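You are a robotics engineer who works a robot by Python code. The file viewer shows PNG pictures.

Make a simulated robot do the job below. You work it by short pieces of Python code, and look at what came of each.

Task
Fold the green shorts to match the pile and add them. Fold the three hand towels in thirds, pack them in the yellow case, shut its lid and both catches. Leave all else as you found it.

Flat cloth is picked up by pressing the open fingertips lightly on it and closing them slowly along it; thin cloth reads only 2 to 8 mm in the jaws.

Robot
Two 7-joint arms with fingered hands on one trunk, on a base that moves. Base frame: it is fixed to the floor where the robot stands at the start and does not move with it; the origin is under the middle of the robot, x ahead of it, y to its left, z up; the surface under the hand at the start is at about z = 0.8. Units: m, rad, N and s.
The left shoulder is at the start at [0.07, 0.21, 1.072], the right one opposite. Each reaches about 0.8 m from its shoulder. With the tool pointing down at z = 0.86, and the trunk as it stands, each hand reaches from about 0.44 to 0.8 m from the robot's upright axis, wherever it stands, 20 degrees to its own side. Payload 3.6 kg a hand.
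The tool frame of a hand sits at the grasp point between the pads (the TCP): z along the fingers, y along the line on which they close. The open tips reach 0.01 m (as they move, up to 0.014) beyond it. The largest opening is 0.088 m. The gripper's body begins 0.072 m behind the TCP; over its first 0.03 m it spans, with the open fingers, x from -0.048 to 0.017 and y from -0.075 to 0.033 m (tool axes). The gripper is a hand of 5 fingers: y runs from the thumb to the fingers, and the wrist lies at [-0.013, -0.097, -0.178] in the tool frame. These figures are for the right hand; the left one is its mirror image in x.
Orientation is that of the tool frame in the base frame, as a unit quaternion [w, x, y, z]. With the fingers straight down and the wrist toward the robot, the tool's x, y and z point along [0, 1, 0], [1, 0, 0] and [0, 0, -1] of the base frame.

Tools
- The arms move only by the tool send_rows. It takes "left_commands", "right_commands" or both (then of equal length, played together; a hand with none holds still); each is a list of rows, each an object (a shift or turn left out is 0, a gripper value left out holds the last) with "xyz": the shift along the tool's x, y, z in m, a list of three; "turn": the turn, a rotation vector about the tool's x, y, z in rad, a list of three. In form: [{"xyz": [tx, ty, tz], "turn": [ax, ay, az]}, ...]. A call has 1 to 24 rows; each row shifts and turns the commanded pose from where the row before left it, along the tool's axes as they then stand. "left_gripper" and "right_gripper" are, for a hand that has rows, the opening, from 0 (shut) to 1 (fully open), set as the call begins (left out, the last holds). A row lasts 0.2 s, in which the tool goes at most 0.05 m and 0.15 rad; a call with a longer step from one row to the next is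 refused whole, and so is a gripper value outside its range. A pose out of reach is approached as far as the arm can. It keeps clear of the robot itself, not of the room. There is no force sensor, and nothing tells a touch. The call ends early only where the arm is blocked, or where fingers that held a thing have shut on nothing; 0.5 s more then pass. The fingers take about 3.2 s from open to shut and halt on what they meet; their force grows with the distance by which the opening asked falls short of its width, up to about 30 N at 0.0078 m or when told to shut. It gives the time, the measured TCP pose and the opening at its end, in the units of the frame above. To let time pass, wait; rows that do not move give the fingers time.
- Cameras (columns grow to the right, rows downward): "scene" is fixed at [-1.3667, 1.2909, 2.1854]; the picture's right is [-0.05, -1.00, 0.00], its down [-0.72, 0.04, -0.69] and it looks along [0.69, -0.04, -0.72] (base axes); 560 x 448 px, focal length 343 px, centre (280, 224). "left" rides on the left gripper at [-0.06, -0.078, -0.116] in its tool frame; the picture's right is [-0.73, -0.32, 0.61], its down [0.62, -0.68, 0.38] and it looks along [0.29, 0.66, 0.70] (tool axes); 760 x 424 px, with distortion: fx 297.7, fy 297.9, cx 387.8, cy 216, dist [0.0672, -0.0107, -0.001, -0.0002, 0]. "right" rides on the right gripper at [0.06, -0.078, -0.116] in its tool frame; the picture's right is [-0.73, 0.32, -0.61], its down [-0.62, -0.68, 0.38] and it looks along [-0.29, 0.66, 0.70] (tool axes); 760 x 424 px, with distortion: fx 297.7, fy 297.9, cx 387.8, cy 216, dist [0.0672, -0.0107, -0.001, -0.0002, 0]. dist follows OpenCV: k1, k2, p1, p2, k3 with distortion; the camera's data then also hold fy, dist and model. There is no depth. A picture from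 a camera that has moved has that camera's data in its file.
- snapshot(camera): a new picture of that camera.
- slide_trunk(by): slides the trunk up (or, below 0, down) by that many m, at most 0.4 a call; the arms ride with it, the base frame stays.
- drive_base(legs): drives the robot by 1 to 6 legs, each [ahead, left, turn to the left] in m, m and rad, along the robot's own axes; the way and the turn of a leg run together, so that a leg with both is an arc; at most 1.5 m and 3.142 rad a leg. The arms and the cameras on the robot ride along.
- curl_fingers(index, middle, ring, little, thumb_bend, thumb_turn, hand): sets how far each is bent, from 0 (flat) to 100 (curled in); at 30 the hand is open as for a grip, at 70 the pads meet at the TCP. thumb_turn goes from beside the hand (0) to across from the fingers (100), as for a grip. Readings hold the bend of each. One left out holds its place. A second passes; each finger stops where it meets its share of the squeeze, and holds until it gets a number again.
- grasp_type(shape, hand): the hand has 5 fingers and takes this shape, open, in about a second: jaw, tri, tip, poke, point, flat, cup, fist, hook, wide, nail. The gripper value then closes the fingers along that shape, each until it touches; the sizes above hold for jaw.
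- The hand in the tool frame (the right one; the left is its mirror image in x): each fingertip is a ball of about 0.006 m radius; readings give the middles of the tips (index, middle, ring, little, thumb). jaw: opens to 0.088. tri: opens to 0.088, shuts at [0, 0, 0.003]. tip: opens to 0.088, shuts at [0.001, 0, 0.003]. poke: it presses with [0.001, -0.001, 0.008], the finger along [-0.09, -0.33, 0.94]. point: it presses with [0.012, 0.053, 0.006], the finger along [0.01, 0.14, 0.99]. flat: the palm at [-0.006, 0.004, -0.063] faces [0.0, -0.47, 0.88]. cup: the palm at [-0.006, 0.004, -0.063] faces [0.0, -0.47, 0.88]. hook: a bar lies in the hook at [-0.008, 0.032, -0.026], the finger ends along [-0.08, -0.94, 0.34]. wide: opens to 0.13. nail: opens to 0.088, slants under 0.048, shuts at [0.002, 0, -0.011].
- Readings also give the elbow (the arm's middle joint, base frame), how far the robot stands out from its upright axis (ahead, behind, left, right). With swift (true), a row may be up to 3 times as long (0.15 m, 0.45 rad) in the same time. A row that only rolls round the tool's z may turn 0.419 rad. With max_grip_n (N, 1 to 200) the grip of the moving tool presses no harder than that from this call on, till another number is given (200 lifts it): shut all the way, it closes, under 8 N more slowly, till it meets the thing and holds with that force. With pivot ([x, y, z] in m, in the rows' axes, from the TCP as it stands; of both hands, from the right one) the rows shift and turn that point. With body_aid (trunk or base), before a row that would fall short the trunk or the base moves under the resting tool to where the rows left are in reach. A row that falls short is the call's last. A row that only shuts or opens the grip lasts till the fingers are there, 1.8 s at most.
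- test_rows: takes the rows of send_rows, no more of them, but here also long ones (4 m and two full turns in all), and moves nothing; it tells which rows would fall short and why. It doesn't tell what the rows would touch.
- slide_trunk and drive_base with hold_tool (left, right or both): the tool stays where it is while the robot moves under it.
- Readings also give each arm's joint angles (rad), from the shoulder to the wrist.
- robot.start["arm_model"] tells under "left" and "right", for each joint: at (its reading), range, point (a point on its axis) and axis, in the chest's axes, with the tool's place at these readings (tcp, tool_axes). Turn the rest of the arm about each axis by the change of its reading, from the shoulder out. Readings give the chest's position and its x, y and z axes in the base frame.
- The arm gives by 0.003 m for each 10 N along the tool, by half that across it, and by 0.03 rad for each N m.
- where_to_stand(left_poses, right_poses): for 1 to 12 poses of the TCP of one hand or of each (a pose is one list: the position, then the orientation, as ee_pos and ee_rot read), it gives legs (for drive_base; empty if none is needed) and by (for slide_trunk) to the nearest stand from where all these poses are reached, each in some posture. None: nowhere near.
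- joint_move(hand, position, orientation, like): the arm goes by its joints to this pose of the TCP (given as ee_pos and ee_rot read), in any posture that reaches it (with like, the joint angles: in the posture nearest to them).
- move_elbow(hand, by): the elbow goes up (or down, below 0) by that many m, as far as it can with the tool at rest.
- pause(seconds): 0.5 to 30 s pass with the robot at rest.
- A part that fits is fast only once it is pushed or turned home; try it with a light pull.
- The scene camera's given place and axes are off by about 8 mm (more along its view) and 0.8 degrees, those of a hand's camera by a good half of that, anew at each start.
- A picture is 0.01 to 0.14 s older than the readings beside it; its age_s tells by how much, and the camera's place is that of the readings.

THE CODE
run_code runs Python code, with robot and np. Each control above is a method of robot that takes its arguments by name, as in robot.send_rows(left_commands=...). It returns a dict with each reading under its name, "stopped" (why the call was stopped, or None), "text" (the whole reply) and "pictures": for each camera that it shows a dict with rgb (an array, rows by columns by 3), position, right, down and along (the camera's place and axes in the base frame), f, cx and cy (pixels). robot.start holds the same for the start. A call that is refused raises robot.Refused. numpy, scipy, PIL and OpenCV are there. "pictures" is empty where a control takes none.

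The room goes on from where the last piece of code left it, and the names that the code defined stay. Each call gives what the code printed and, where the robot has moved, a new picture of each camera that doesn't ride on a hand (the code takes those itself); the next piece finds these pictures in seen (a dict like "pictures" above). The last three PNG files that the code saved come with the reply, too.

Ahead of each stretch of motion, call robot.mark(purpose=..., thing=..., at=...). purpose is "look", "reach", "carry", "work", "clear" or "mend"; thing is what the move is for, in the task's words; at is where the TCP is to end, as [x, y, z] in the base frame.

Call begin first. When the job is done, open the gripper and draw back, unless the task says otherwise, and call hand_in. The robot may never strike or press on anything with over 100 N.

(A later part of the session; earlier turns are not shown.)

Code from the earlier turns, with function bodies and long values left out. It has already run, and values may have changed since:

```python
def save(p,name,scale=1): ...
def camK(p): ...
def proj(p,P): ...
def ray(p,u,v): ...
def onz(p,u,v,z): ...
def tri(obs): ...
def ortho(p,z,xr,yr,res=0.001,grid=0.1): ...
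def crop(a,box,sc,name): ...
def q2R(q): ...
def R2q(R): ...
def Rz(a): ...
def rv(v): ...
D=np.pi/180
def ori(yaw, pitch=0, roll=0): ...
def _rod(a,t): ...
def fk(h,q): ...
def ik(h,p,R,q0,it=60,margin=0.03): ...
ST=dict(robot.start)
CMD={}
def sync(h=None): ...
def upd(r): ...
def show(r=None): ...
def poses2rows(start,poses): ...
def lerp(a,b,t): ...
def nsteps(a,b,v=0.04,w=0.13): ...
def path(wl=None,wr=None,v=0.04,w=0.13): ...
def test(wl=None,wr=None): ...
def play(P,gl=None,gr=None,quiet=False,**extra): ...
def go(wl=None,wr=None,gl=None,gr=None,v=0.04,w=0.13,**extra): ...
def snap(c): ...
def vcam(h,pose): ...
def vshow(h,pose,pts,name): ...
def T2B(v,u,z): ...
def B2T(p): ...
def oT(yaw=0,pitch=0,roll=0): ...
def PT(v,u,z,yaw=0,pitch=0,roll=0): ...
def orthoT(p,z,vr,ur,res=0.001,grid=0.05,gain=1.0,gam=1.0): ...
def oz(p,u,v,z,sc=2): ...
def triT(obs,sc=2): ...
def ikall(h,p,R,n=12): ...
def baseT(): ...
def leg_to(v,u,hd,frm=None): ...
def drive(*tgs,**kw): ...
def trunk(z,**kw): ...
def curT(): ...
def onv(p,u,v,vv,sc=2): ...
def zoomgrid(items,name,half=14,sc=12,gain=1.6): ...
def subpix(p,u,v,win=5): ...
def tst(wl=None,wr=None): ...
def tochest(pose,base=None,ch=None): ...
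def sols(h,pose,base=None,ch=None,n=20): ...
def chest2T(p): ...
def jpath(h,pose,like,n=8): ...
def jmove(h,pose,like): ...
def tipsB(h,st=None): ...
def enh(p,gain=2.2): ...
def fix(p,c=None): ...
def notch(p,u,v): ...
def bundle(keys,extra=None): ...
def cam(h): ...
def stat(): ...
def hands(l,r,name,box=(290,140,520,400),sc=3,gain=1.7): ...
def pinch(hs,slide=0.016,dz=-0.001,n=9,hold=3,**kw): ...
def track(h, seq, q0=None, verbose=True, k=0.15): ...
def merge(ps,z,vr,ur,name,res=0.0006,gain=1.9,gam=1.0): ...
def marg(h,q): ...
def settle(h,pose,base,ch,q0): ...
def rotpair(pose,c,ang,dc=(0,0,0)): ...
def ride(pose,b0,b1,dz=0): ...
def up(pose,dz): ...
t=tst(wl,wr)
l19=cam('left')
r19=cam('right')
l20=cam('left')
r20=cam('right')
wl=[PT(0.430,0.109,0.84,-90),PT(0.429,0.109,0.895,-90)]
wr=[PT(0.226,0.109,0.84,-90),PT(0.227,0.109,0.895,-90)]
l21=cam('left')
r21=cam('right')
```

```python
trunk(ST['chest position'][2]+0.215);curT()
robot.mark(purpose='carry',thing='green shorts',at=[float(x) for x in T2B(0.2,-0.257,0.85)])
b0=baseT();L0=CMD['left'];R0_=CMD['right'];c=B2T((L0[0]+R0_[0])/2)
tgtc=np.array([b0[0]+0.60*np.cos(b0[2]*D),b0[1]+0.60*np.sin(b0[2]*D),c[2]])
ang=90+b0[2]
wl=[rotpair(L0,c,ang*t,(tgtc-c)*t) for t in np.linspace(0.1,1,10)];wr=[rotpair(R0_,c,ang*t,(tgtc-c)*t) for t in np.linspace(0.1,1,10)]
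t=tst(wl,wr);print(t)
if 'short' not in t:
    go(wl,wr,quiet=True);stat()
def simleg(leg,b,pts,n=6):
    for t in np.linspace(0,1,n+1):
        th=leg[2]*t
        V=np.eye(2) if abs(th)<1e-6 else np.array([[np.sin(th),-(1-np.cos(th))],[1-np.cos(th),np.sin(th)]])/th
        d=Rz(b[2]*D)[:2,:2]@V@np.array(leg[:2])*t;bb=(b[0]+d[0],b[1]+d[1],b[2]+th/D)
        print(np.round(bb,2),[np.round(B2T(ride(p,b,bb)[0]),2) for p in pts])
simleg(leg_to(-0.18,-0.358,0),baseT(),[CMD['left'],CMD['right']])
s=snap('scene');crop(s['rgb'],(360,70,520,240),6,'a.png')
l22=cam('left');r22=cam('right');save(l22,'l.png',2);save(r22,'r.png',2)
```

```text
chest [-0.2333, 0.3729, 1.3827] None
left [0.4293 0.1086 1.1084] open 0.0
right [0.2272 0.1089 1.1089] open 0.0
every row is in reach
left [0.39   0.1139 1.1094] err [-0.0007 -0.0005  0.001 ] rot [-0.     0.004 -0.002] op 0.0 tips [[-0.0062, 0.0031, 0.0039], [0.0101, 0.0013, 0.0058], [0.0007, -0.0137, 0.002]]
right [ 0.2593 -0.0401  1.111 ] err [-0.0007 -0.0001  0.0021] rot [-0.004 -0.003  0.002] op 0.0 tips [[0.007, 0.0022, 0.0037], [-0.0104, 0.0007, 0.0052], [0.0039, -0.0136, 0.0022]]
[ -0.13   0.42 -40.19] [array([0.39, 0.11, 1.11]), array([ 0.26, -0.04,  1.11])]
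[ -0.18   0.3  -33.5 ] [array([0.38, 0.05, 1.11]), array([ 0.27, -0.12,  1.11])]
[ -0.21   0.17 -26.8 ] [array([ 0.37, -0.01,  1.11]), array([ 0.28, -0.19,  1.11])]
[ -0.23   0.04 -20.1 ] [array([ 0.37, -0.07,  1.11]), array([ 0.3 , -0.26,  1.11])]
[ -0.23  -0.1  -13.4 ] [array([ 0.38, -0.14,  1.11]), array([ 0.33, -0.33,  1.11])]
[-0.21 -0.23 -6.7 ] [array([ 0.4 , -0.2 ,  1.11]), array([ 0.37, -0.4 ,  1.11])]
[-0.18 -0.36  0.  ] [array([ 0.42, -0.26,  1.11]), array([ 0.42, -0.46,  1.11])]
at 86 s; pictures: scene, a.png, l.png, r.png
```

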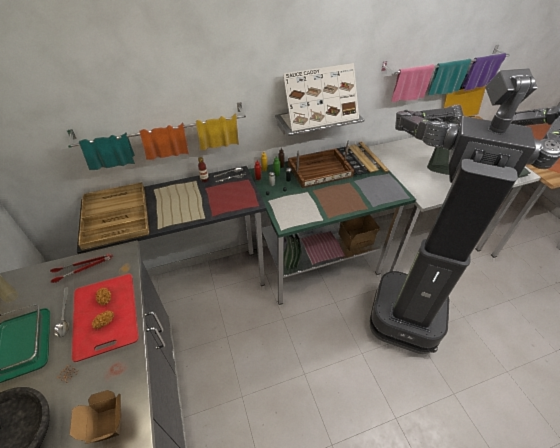

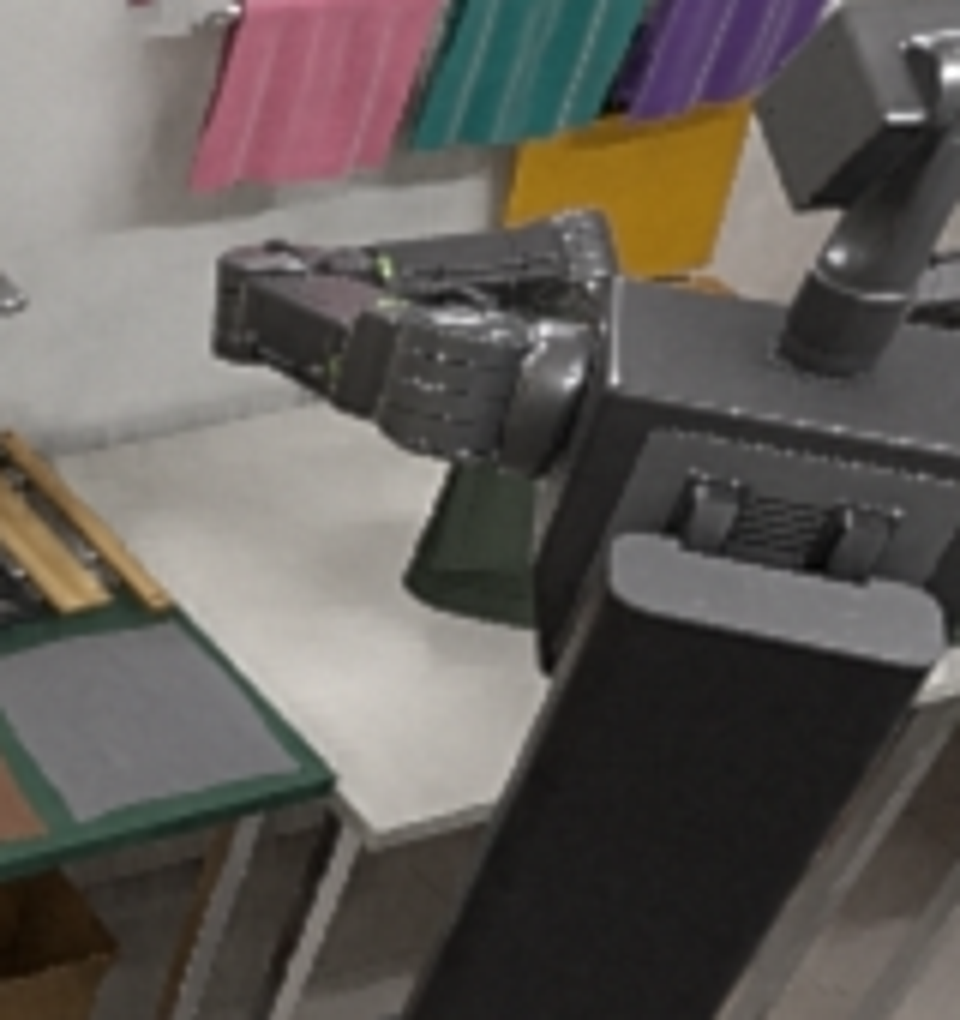

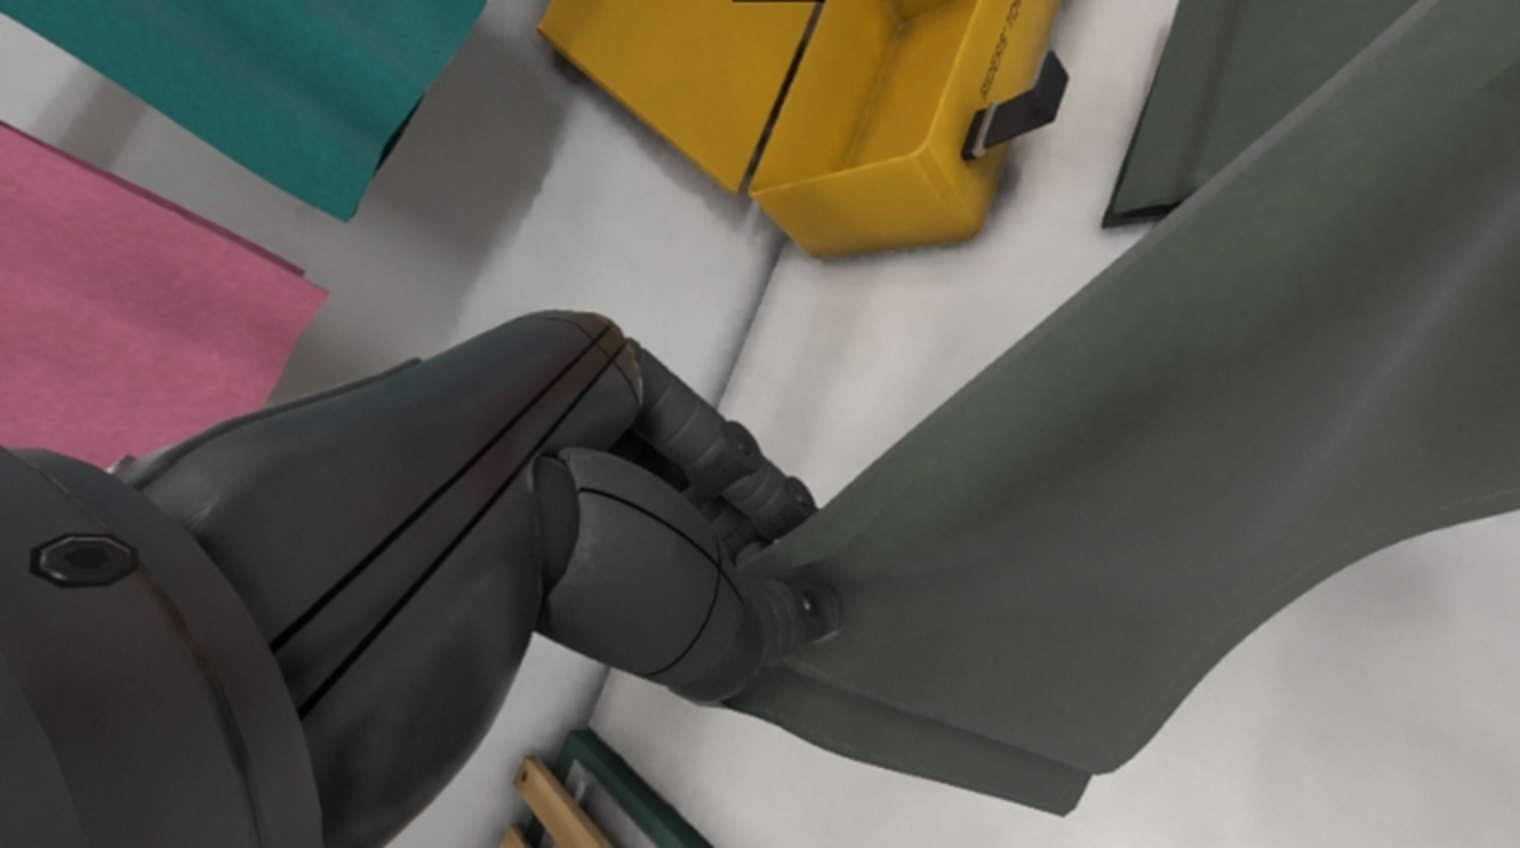

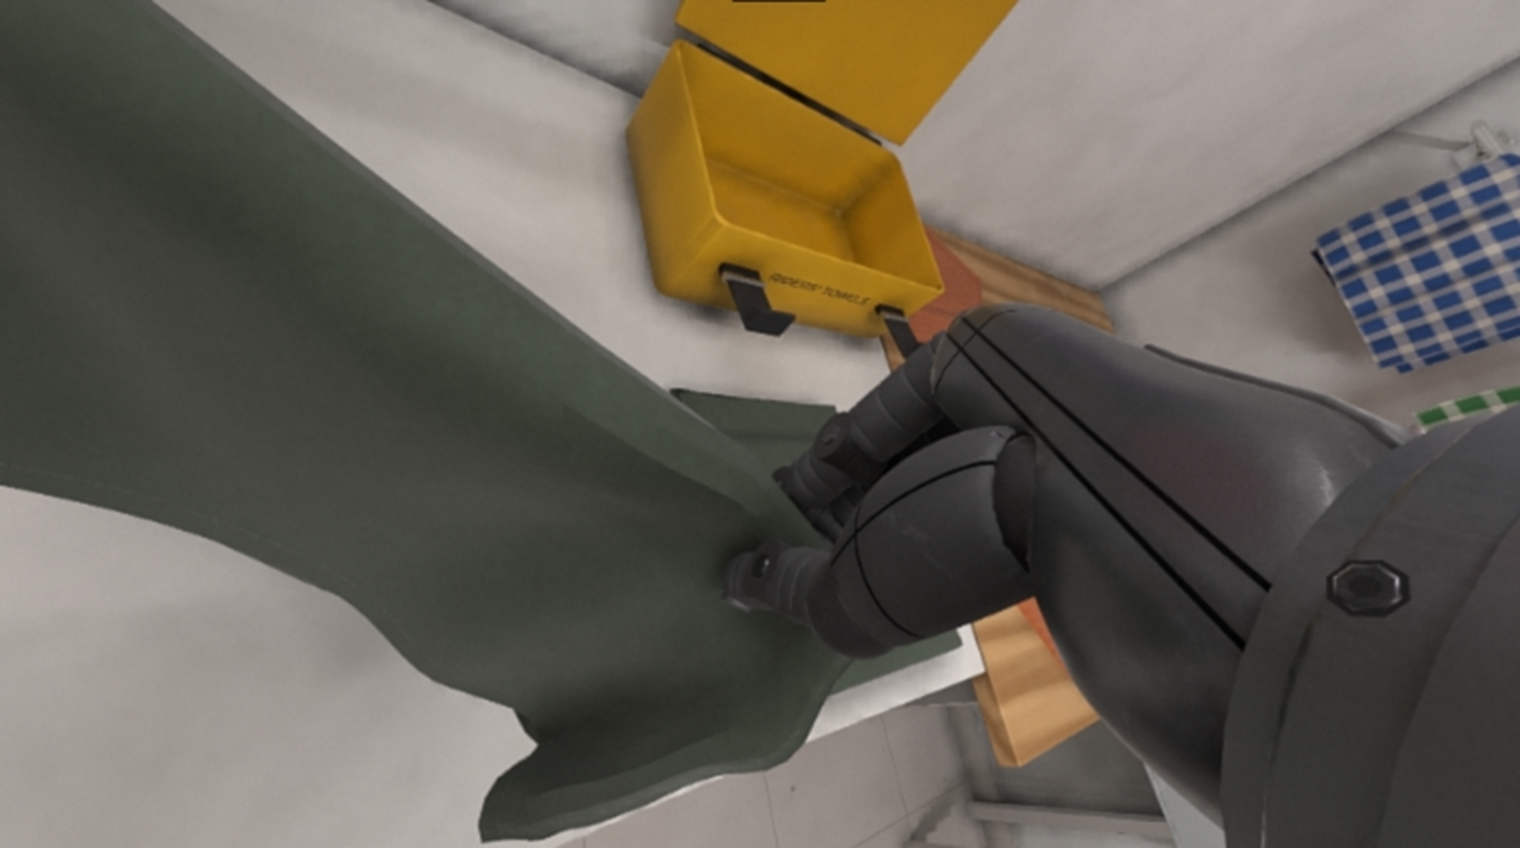

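```python
drive((-0.18,-0.358,0));curT()
s=snap('scene');crop(s['rgb'],(400,70,560,240),6,'a.png')
l23=cam('left');r23=cam('right');save(l23,'l.png',2);save(r23,'r.png',2)
```

```text
legs [[ 0.229 -0.767  0.702]] now [-0.176  -0.3513  0.5428] None
left [ 0.4221 -0.2481  1.1093] open 0.0
right [ 0.4232 -0.45    1.1113] open 0.0
at 92 s; pictures: scene, a.png, l.png, r.png
```

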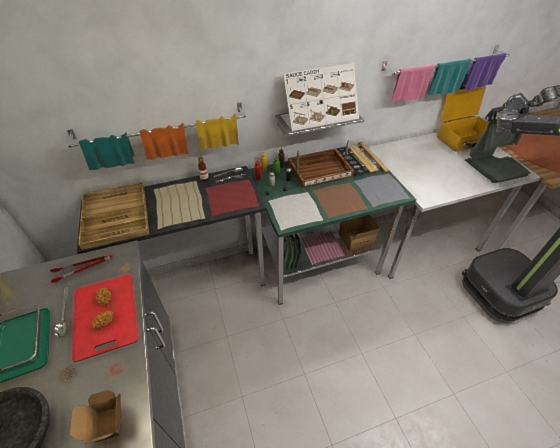

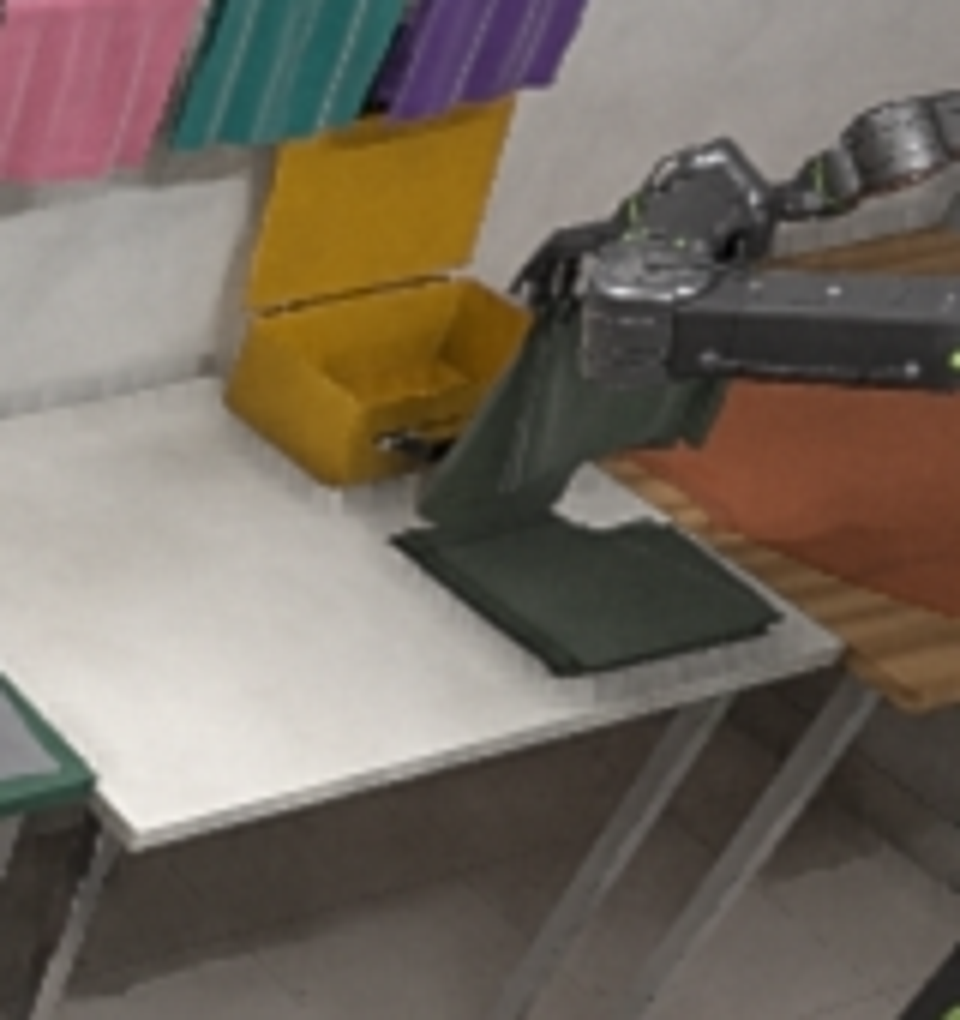

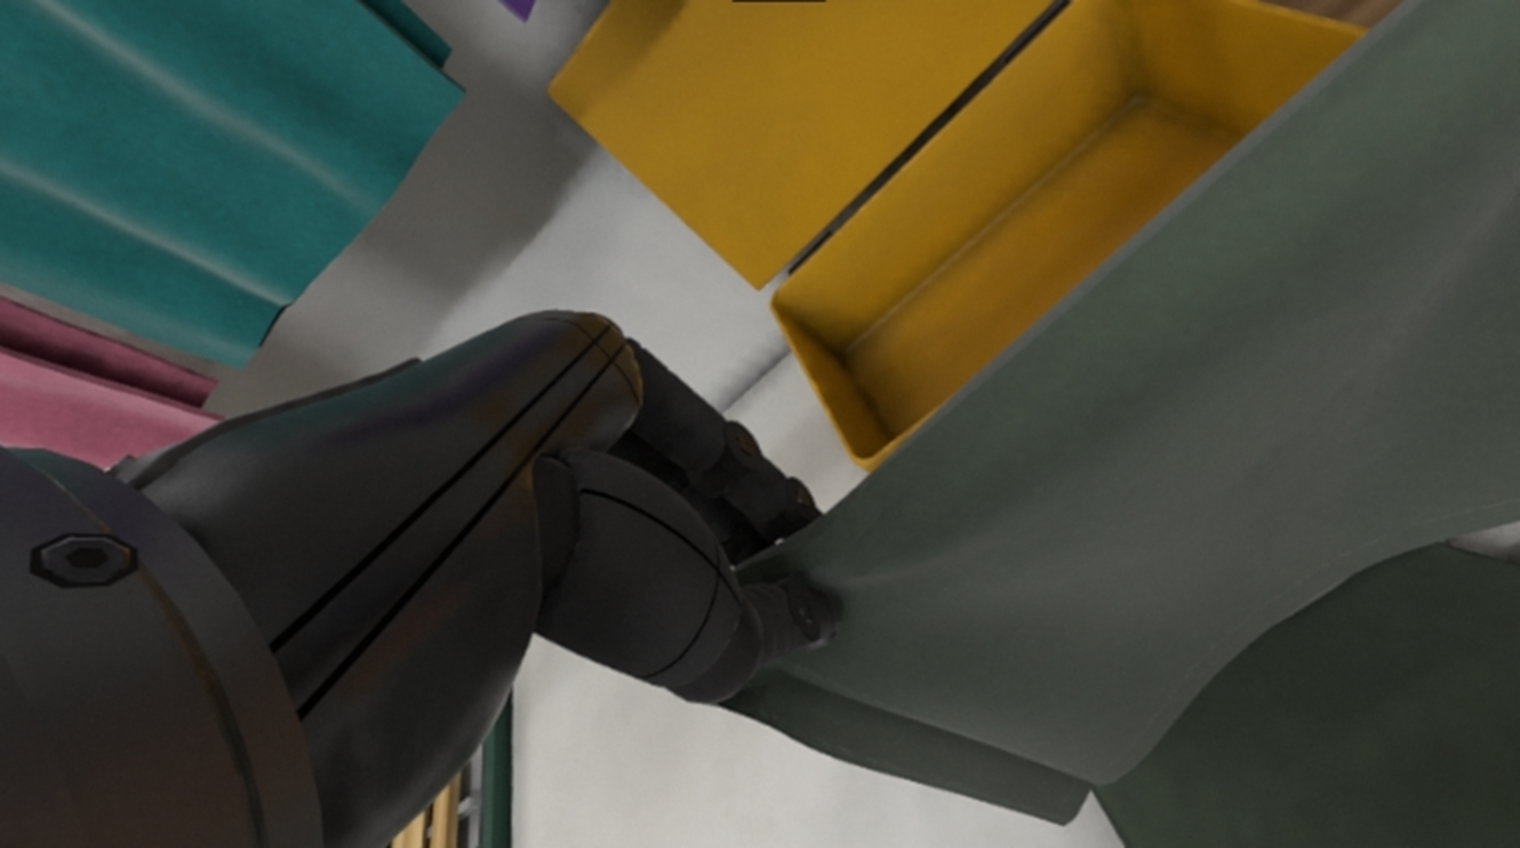

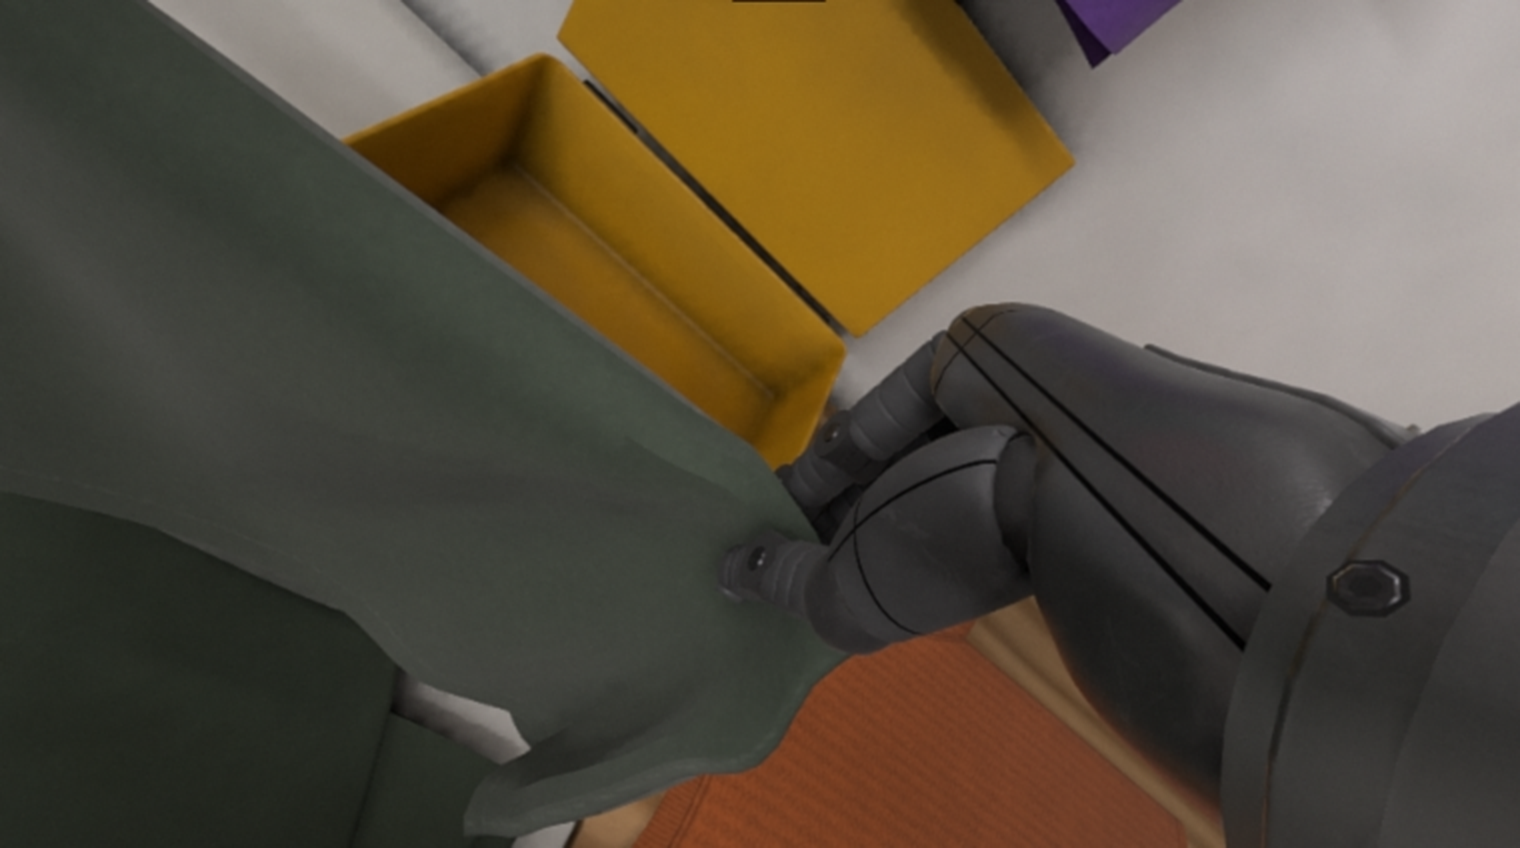

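```python
def pair(v,z,pt,ul=-0.257,w=0.202,dv=0.0): return PT(v,ul,z,0,pt),PT(v+dv,ul-w,z,0,pt)
W=[pair(0.455,1.095,0,-0.254),pair(0.44,1.062,3,-0.254),pair(0.365,1.012,14,-0.255),pair(0.29,0.95,28,-0.257)]
W2=[pair(0.237,0.89,42,-0.259,dv=-0.003),pair(0.205,0.853,50,-0.260,dv=-0.005)]
t=tst([w[0] for w in W+W2],[w[1] for w in W+W2]);print(t)
if 'short' not in t:
    go([w[0] for w in W],[w[1] for w in W],v=0.02,quiet=True);stat()
s=snap('scene');crop(s['rgb'],(420,90,560,220),7,'a.png')
l24=cam('left');r24=cam('right');save(l24,'l.png',2);save(r24,'r.png',2)
```

```text
every row is in reach
left [ 0.2898 -0.257   0.9501] err [-0.0002  0.      0.0001] rot [ 0.001 -0.001  0.004] op 0.0 tips [[-0.0057, 0.0032, 0.0038], [0.0101, 0.0013, 0.0058], [0.0025, -0.0139, 0.0026]]
right [ 0.2897 -0.4599  0.9502] err [-0.0003 -0.0009  0.0002] rot [0.002 0.004 0.003] op 0.0 tips [[0.0048, 0.0045, 0.004], [-0.0101, 0.0001, 0.0037], [0.0048, -0.0111, 0.0015]]
at 96 s; pictures: scene, a.png, l.png, r.png
```

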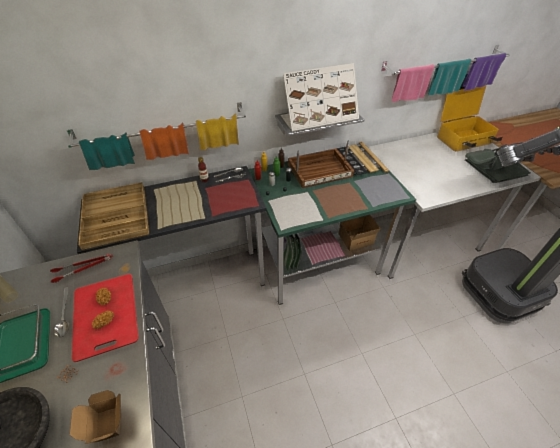

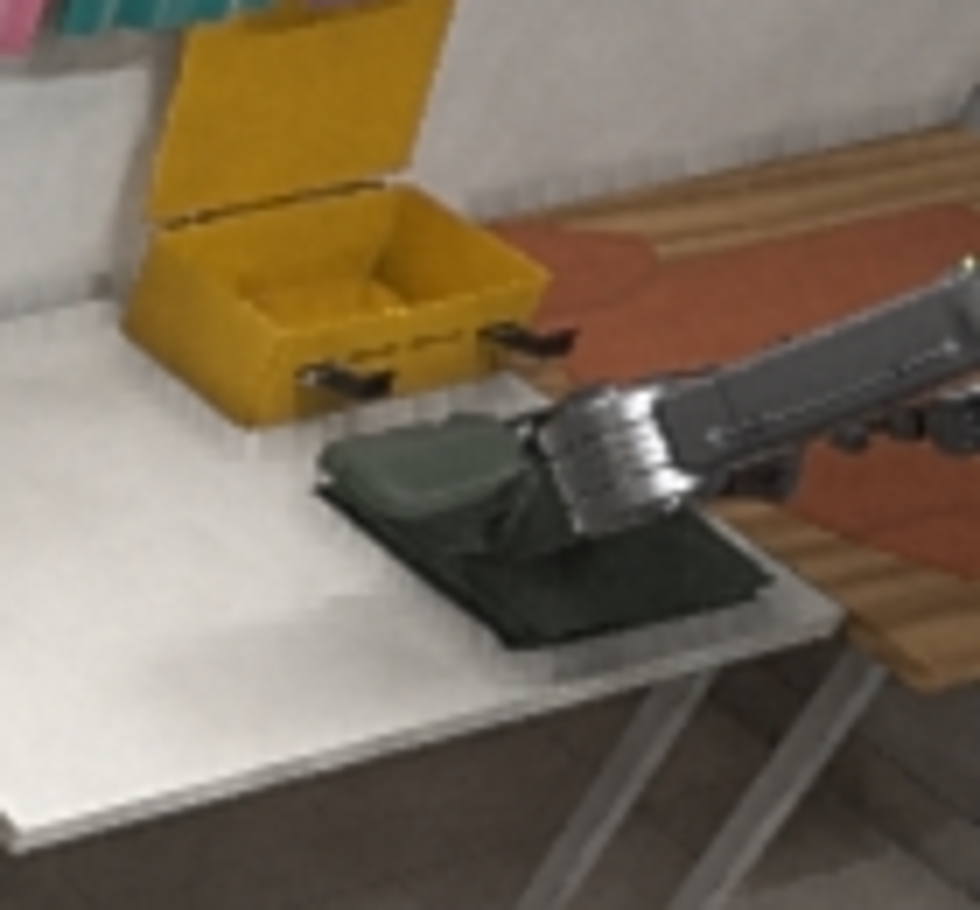

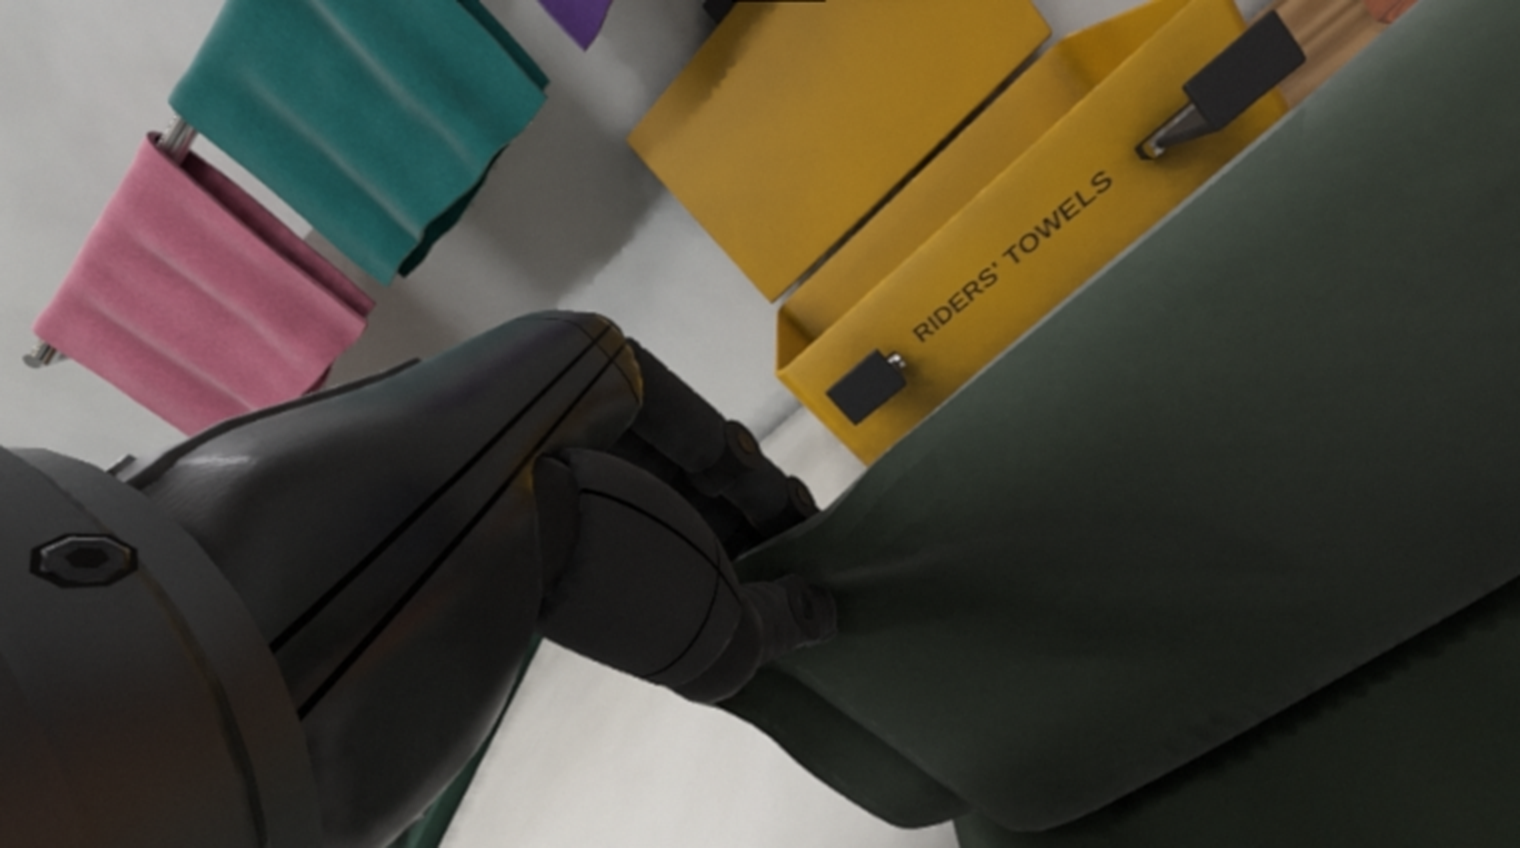

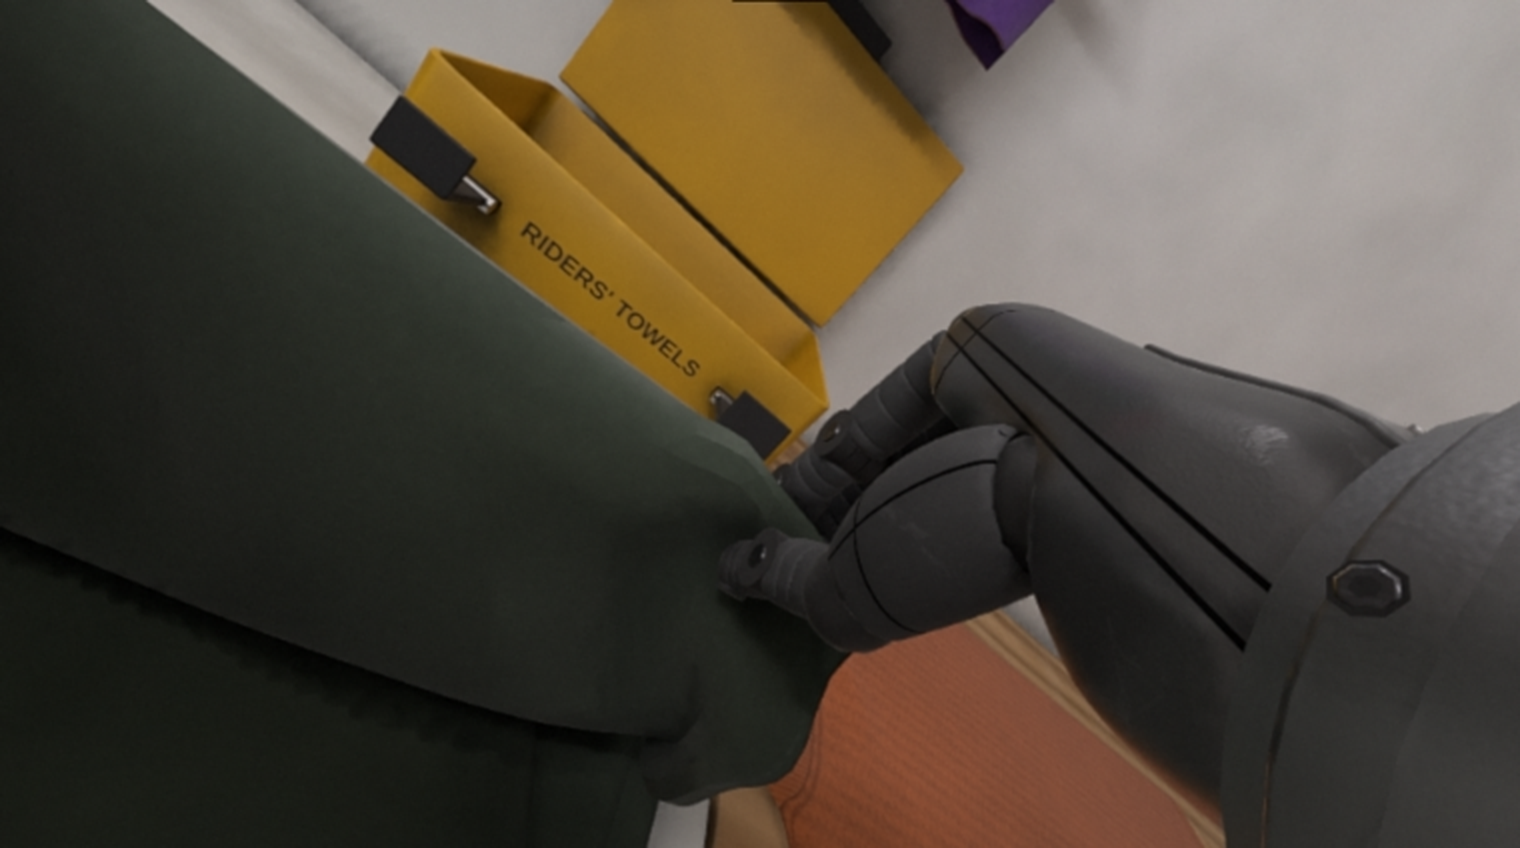

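```python
go([w[0] for w in W2],[w[1] for w in W2],v=0.015,quiet=True);stat()
s=snap('scene');crop(s['rgb'],(420,90,560,220),7,'a.png')
l25=cam('left');r25=cam('right');save(l25,'l.png',2);save(r25,'r.png',2)
```

```text
left [ 0.2052 -0.2589  0.8542] err [0.0002 0.0011 0.0012] rot [-0.003 -0.001 -0.001] op 0.0 tips [[-0.0057, 0.0032, 0.0038], [0.0101, 0.0013, 0.0058], [0.0025, -0.0139, 0.0026]]
right [ 0.1997 -0.4624  0.8531] err [-0.0003 -0.0004  0.0001] rot [-0.002  0.001 -0.   ] op 0.0 tips [[0.0061, 0.0039, 0.0038], [-0.0097, -0.0011, 0.0049], [0.0044, -0.0097, 0.0028]]
at 99 s; pictures: scene, a.png, l.png, r.png
```

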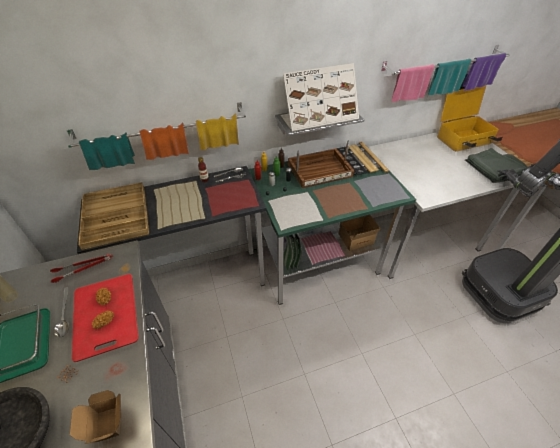

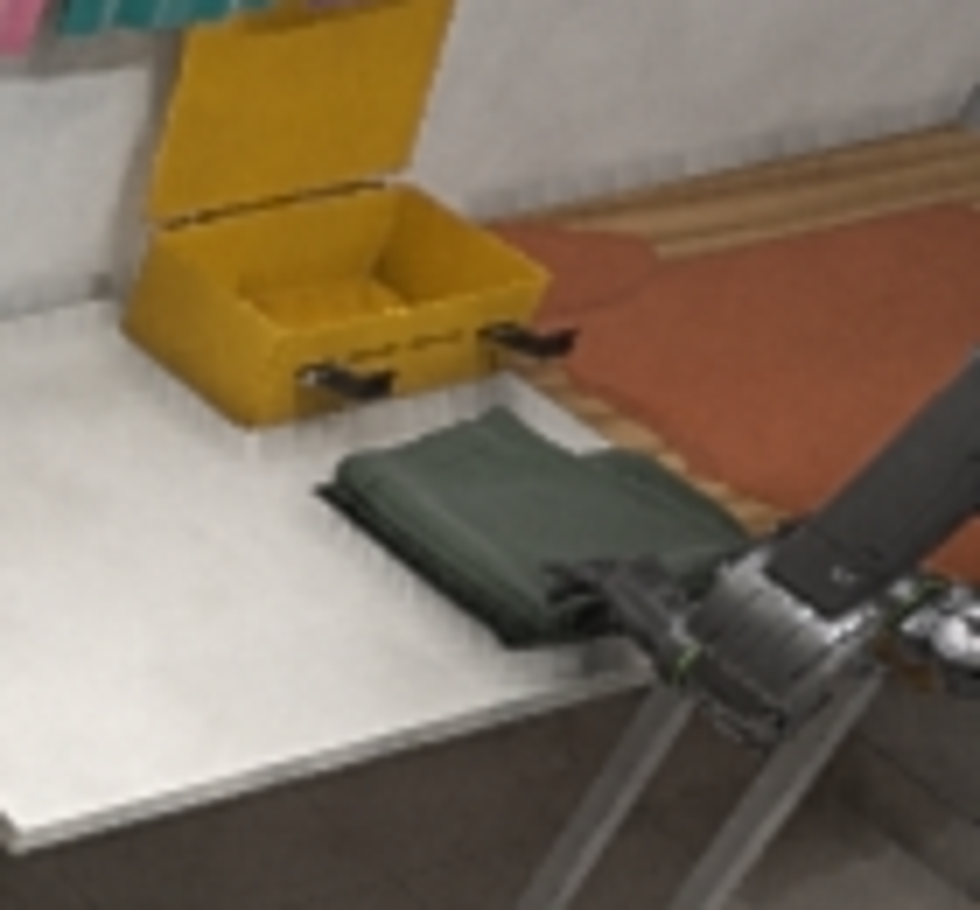

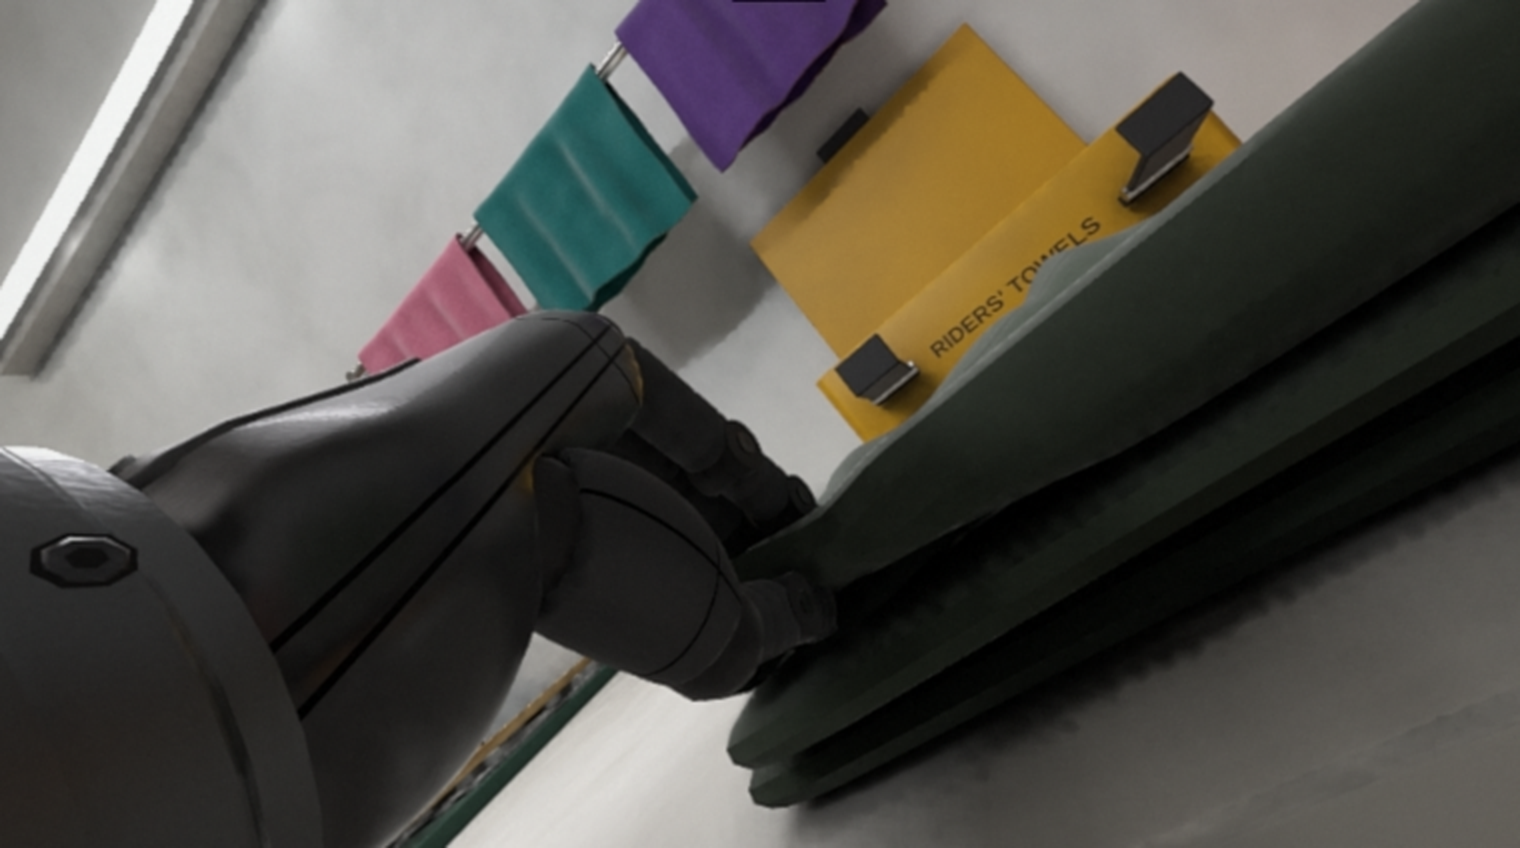

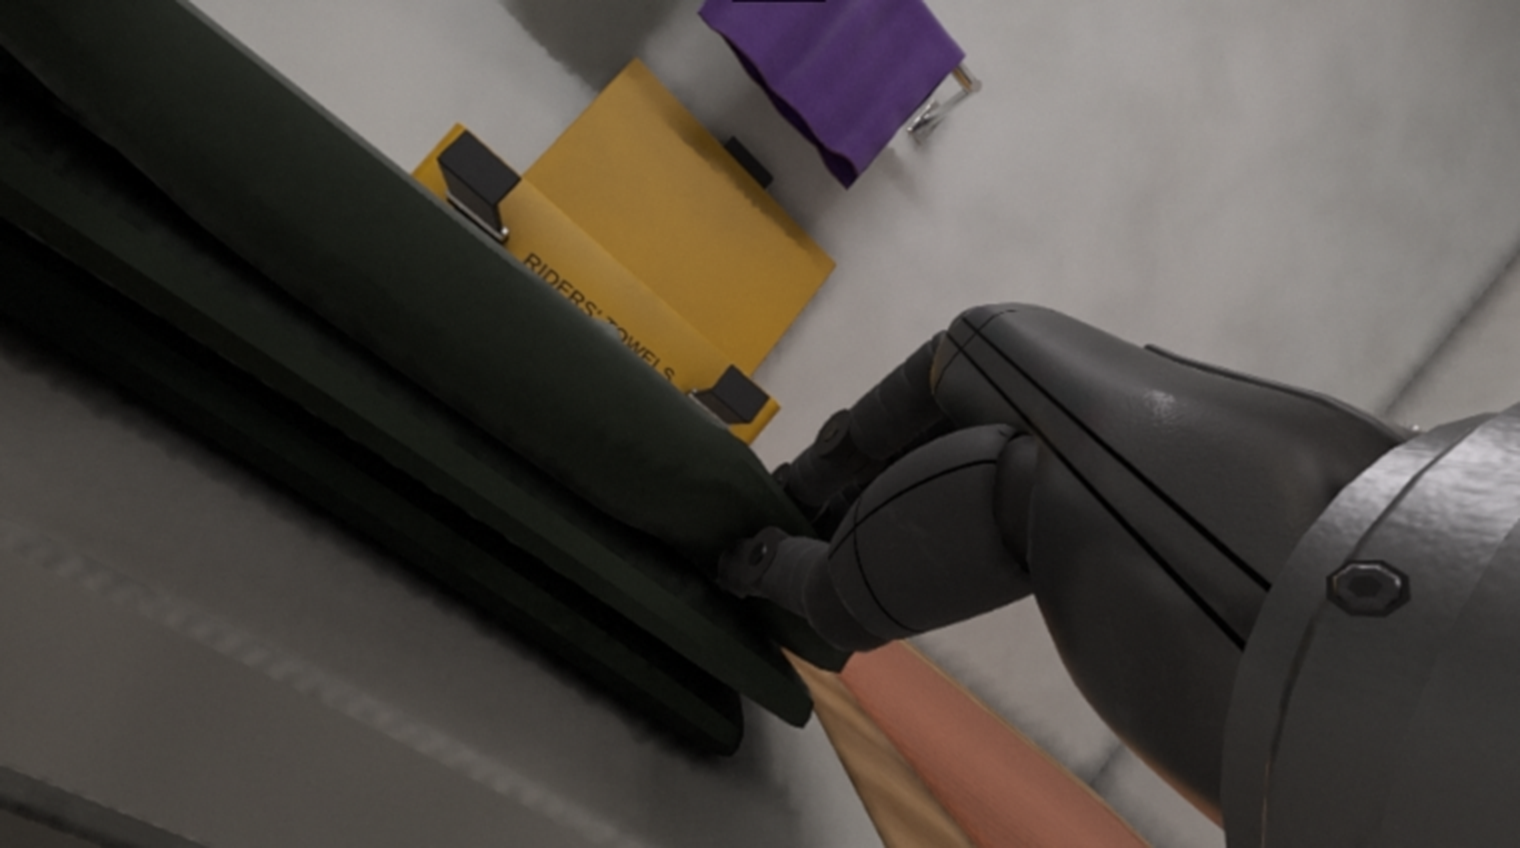

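```python
robot.mark(purpose='clear',thing='green shorts',at=[float(x) for x in T2B(0.2,-0.2,1.05)])
def tl(h,d,base=None):
    p,R=base or CMD[h];return (p+R@np.array(d,float),R)
P=path([tl('left',(0,0.010,-0.003))],[tl('right',(0,0.008,-0.003))],v=0.002)
play(P,0.35,0.35,quiet=True);stat()
a=tl('left',(0,0.004,-0.05));b=tl('right',(0,0.004,-0.05))
wl=[a,PT(0.20,-0.19,1.04,-12,0)];wr=[b,PT(0.20,-0.45,1.04,0,0)]
t=tst(wl,wr);print(t)
go(wl,wr,gl=0.4,gr=0.4,v=[0.012,0.035],quiet=True);stat()
s=snap('scene');crop(s['rgb'],(420,90,560,220),7,'a.png')
l26=cam('left');r26=cam('right');save(l26,'l.png',2);save(r26,'r.png',2)
```

```text
left [ 0.2087 -0.2592  0.863 ] err [-0.0004  0.0008  0.0004] rot [ 0.    -0.001  0.001] op 0.0307 tips [[-0.0052, 0.0208, 0.0032], [0.0093, 0.0221, 0.003], [-0.0003, -0.0217, 0.0041]]
right [ 0.2031 -0.4626  0.8606] err [ 0.0002 -0.0006 -0.0005] rot [-0.002  0.001 -0.   ] op 0.0307 tips [[0.0043, 0.0214, 0.0039], [-0.009, 0.0221, 0.0036], [-0.0004, -0.022, 0.002]]
right hand would fall short: row 2 (row 2: the arm would meet the robot's body; short by 0.007 m and 0.035 rad; another posture of the arm reaches the last pose; with body_aid the robot looks for a place from which the rows are in reach)
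left [ 0.2005 -0.1898  1.0403] err [0.0005 0.0002 0.0003] rot [0.001 0.001 0.   ] op 0.0342 tips [[-0.0044, 0.0227, 0.0034], [0.009, 0.0248, 0.0024], [-0.0005, -0.0242, 0.0028]]
right [ 0.1989 -0.4511  1.033 ] err [-0.0011 -0.0011 -0.007 ] rot [-0.042  0.004 -0.002] op 0.0349 tips [[0.0048, 0.0234, 0.0025], [-0.0087, 0.0239, 0.0033], [-0.0005, -0.0244, 0.0022]]
at 104 s; pictures: scene, a.png, l.png, r.png
```

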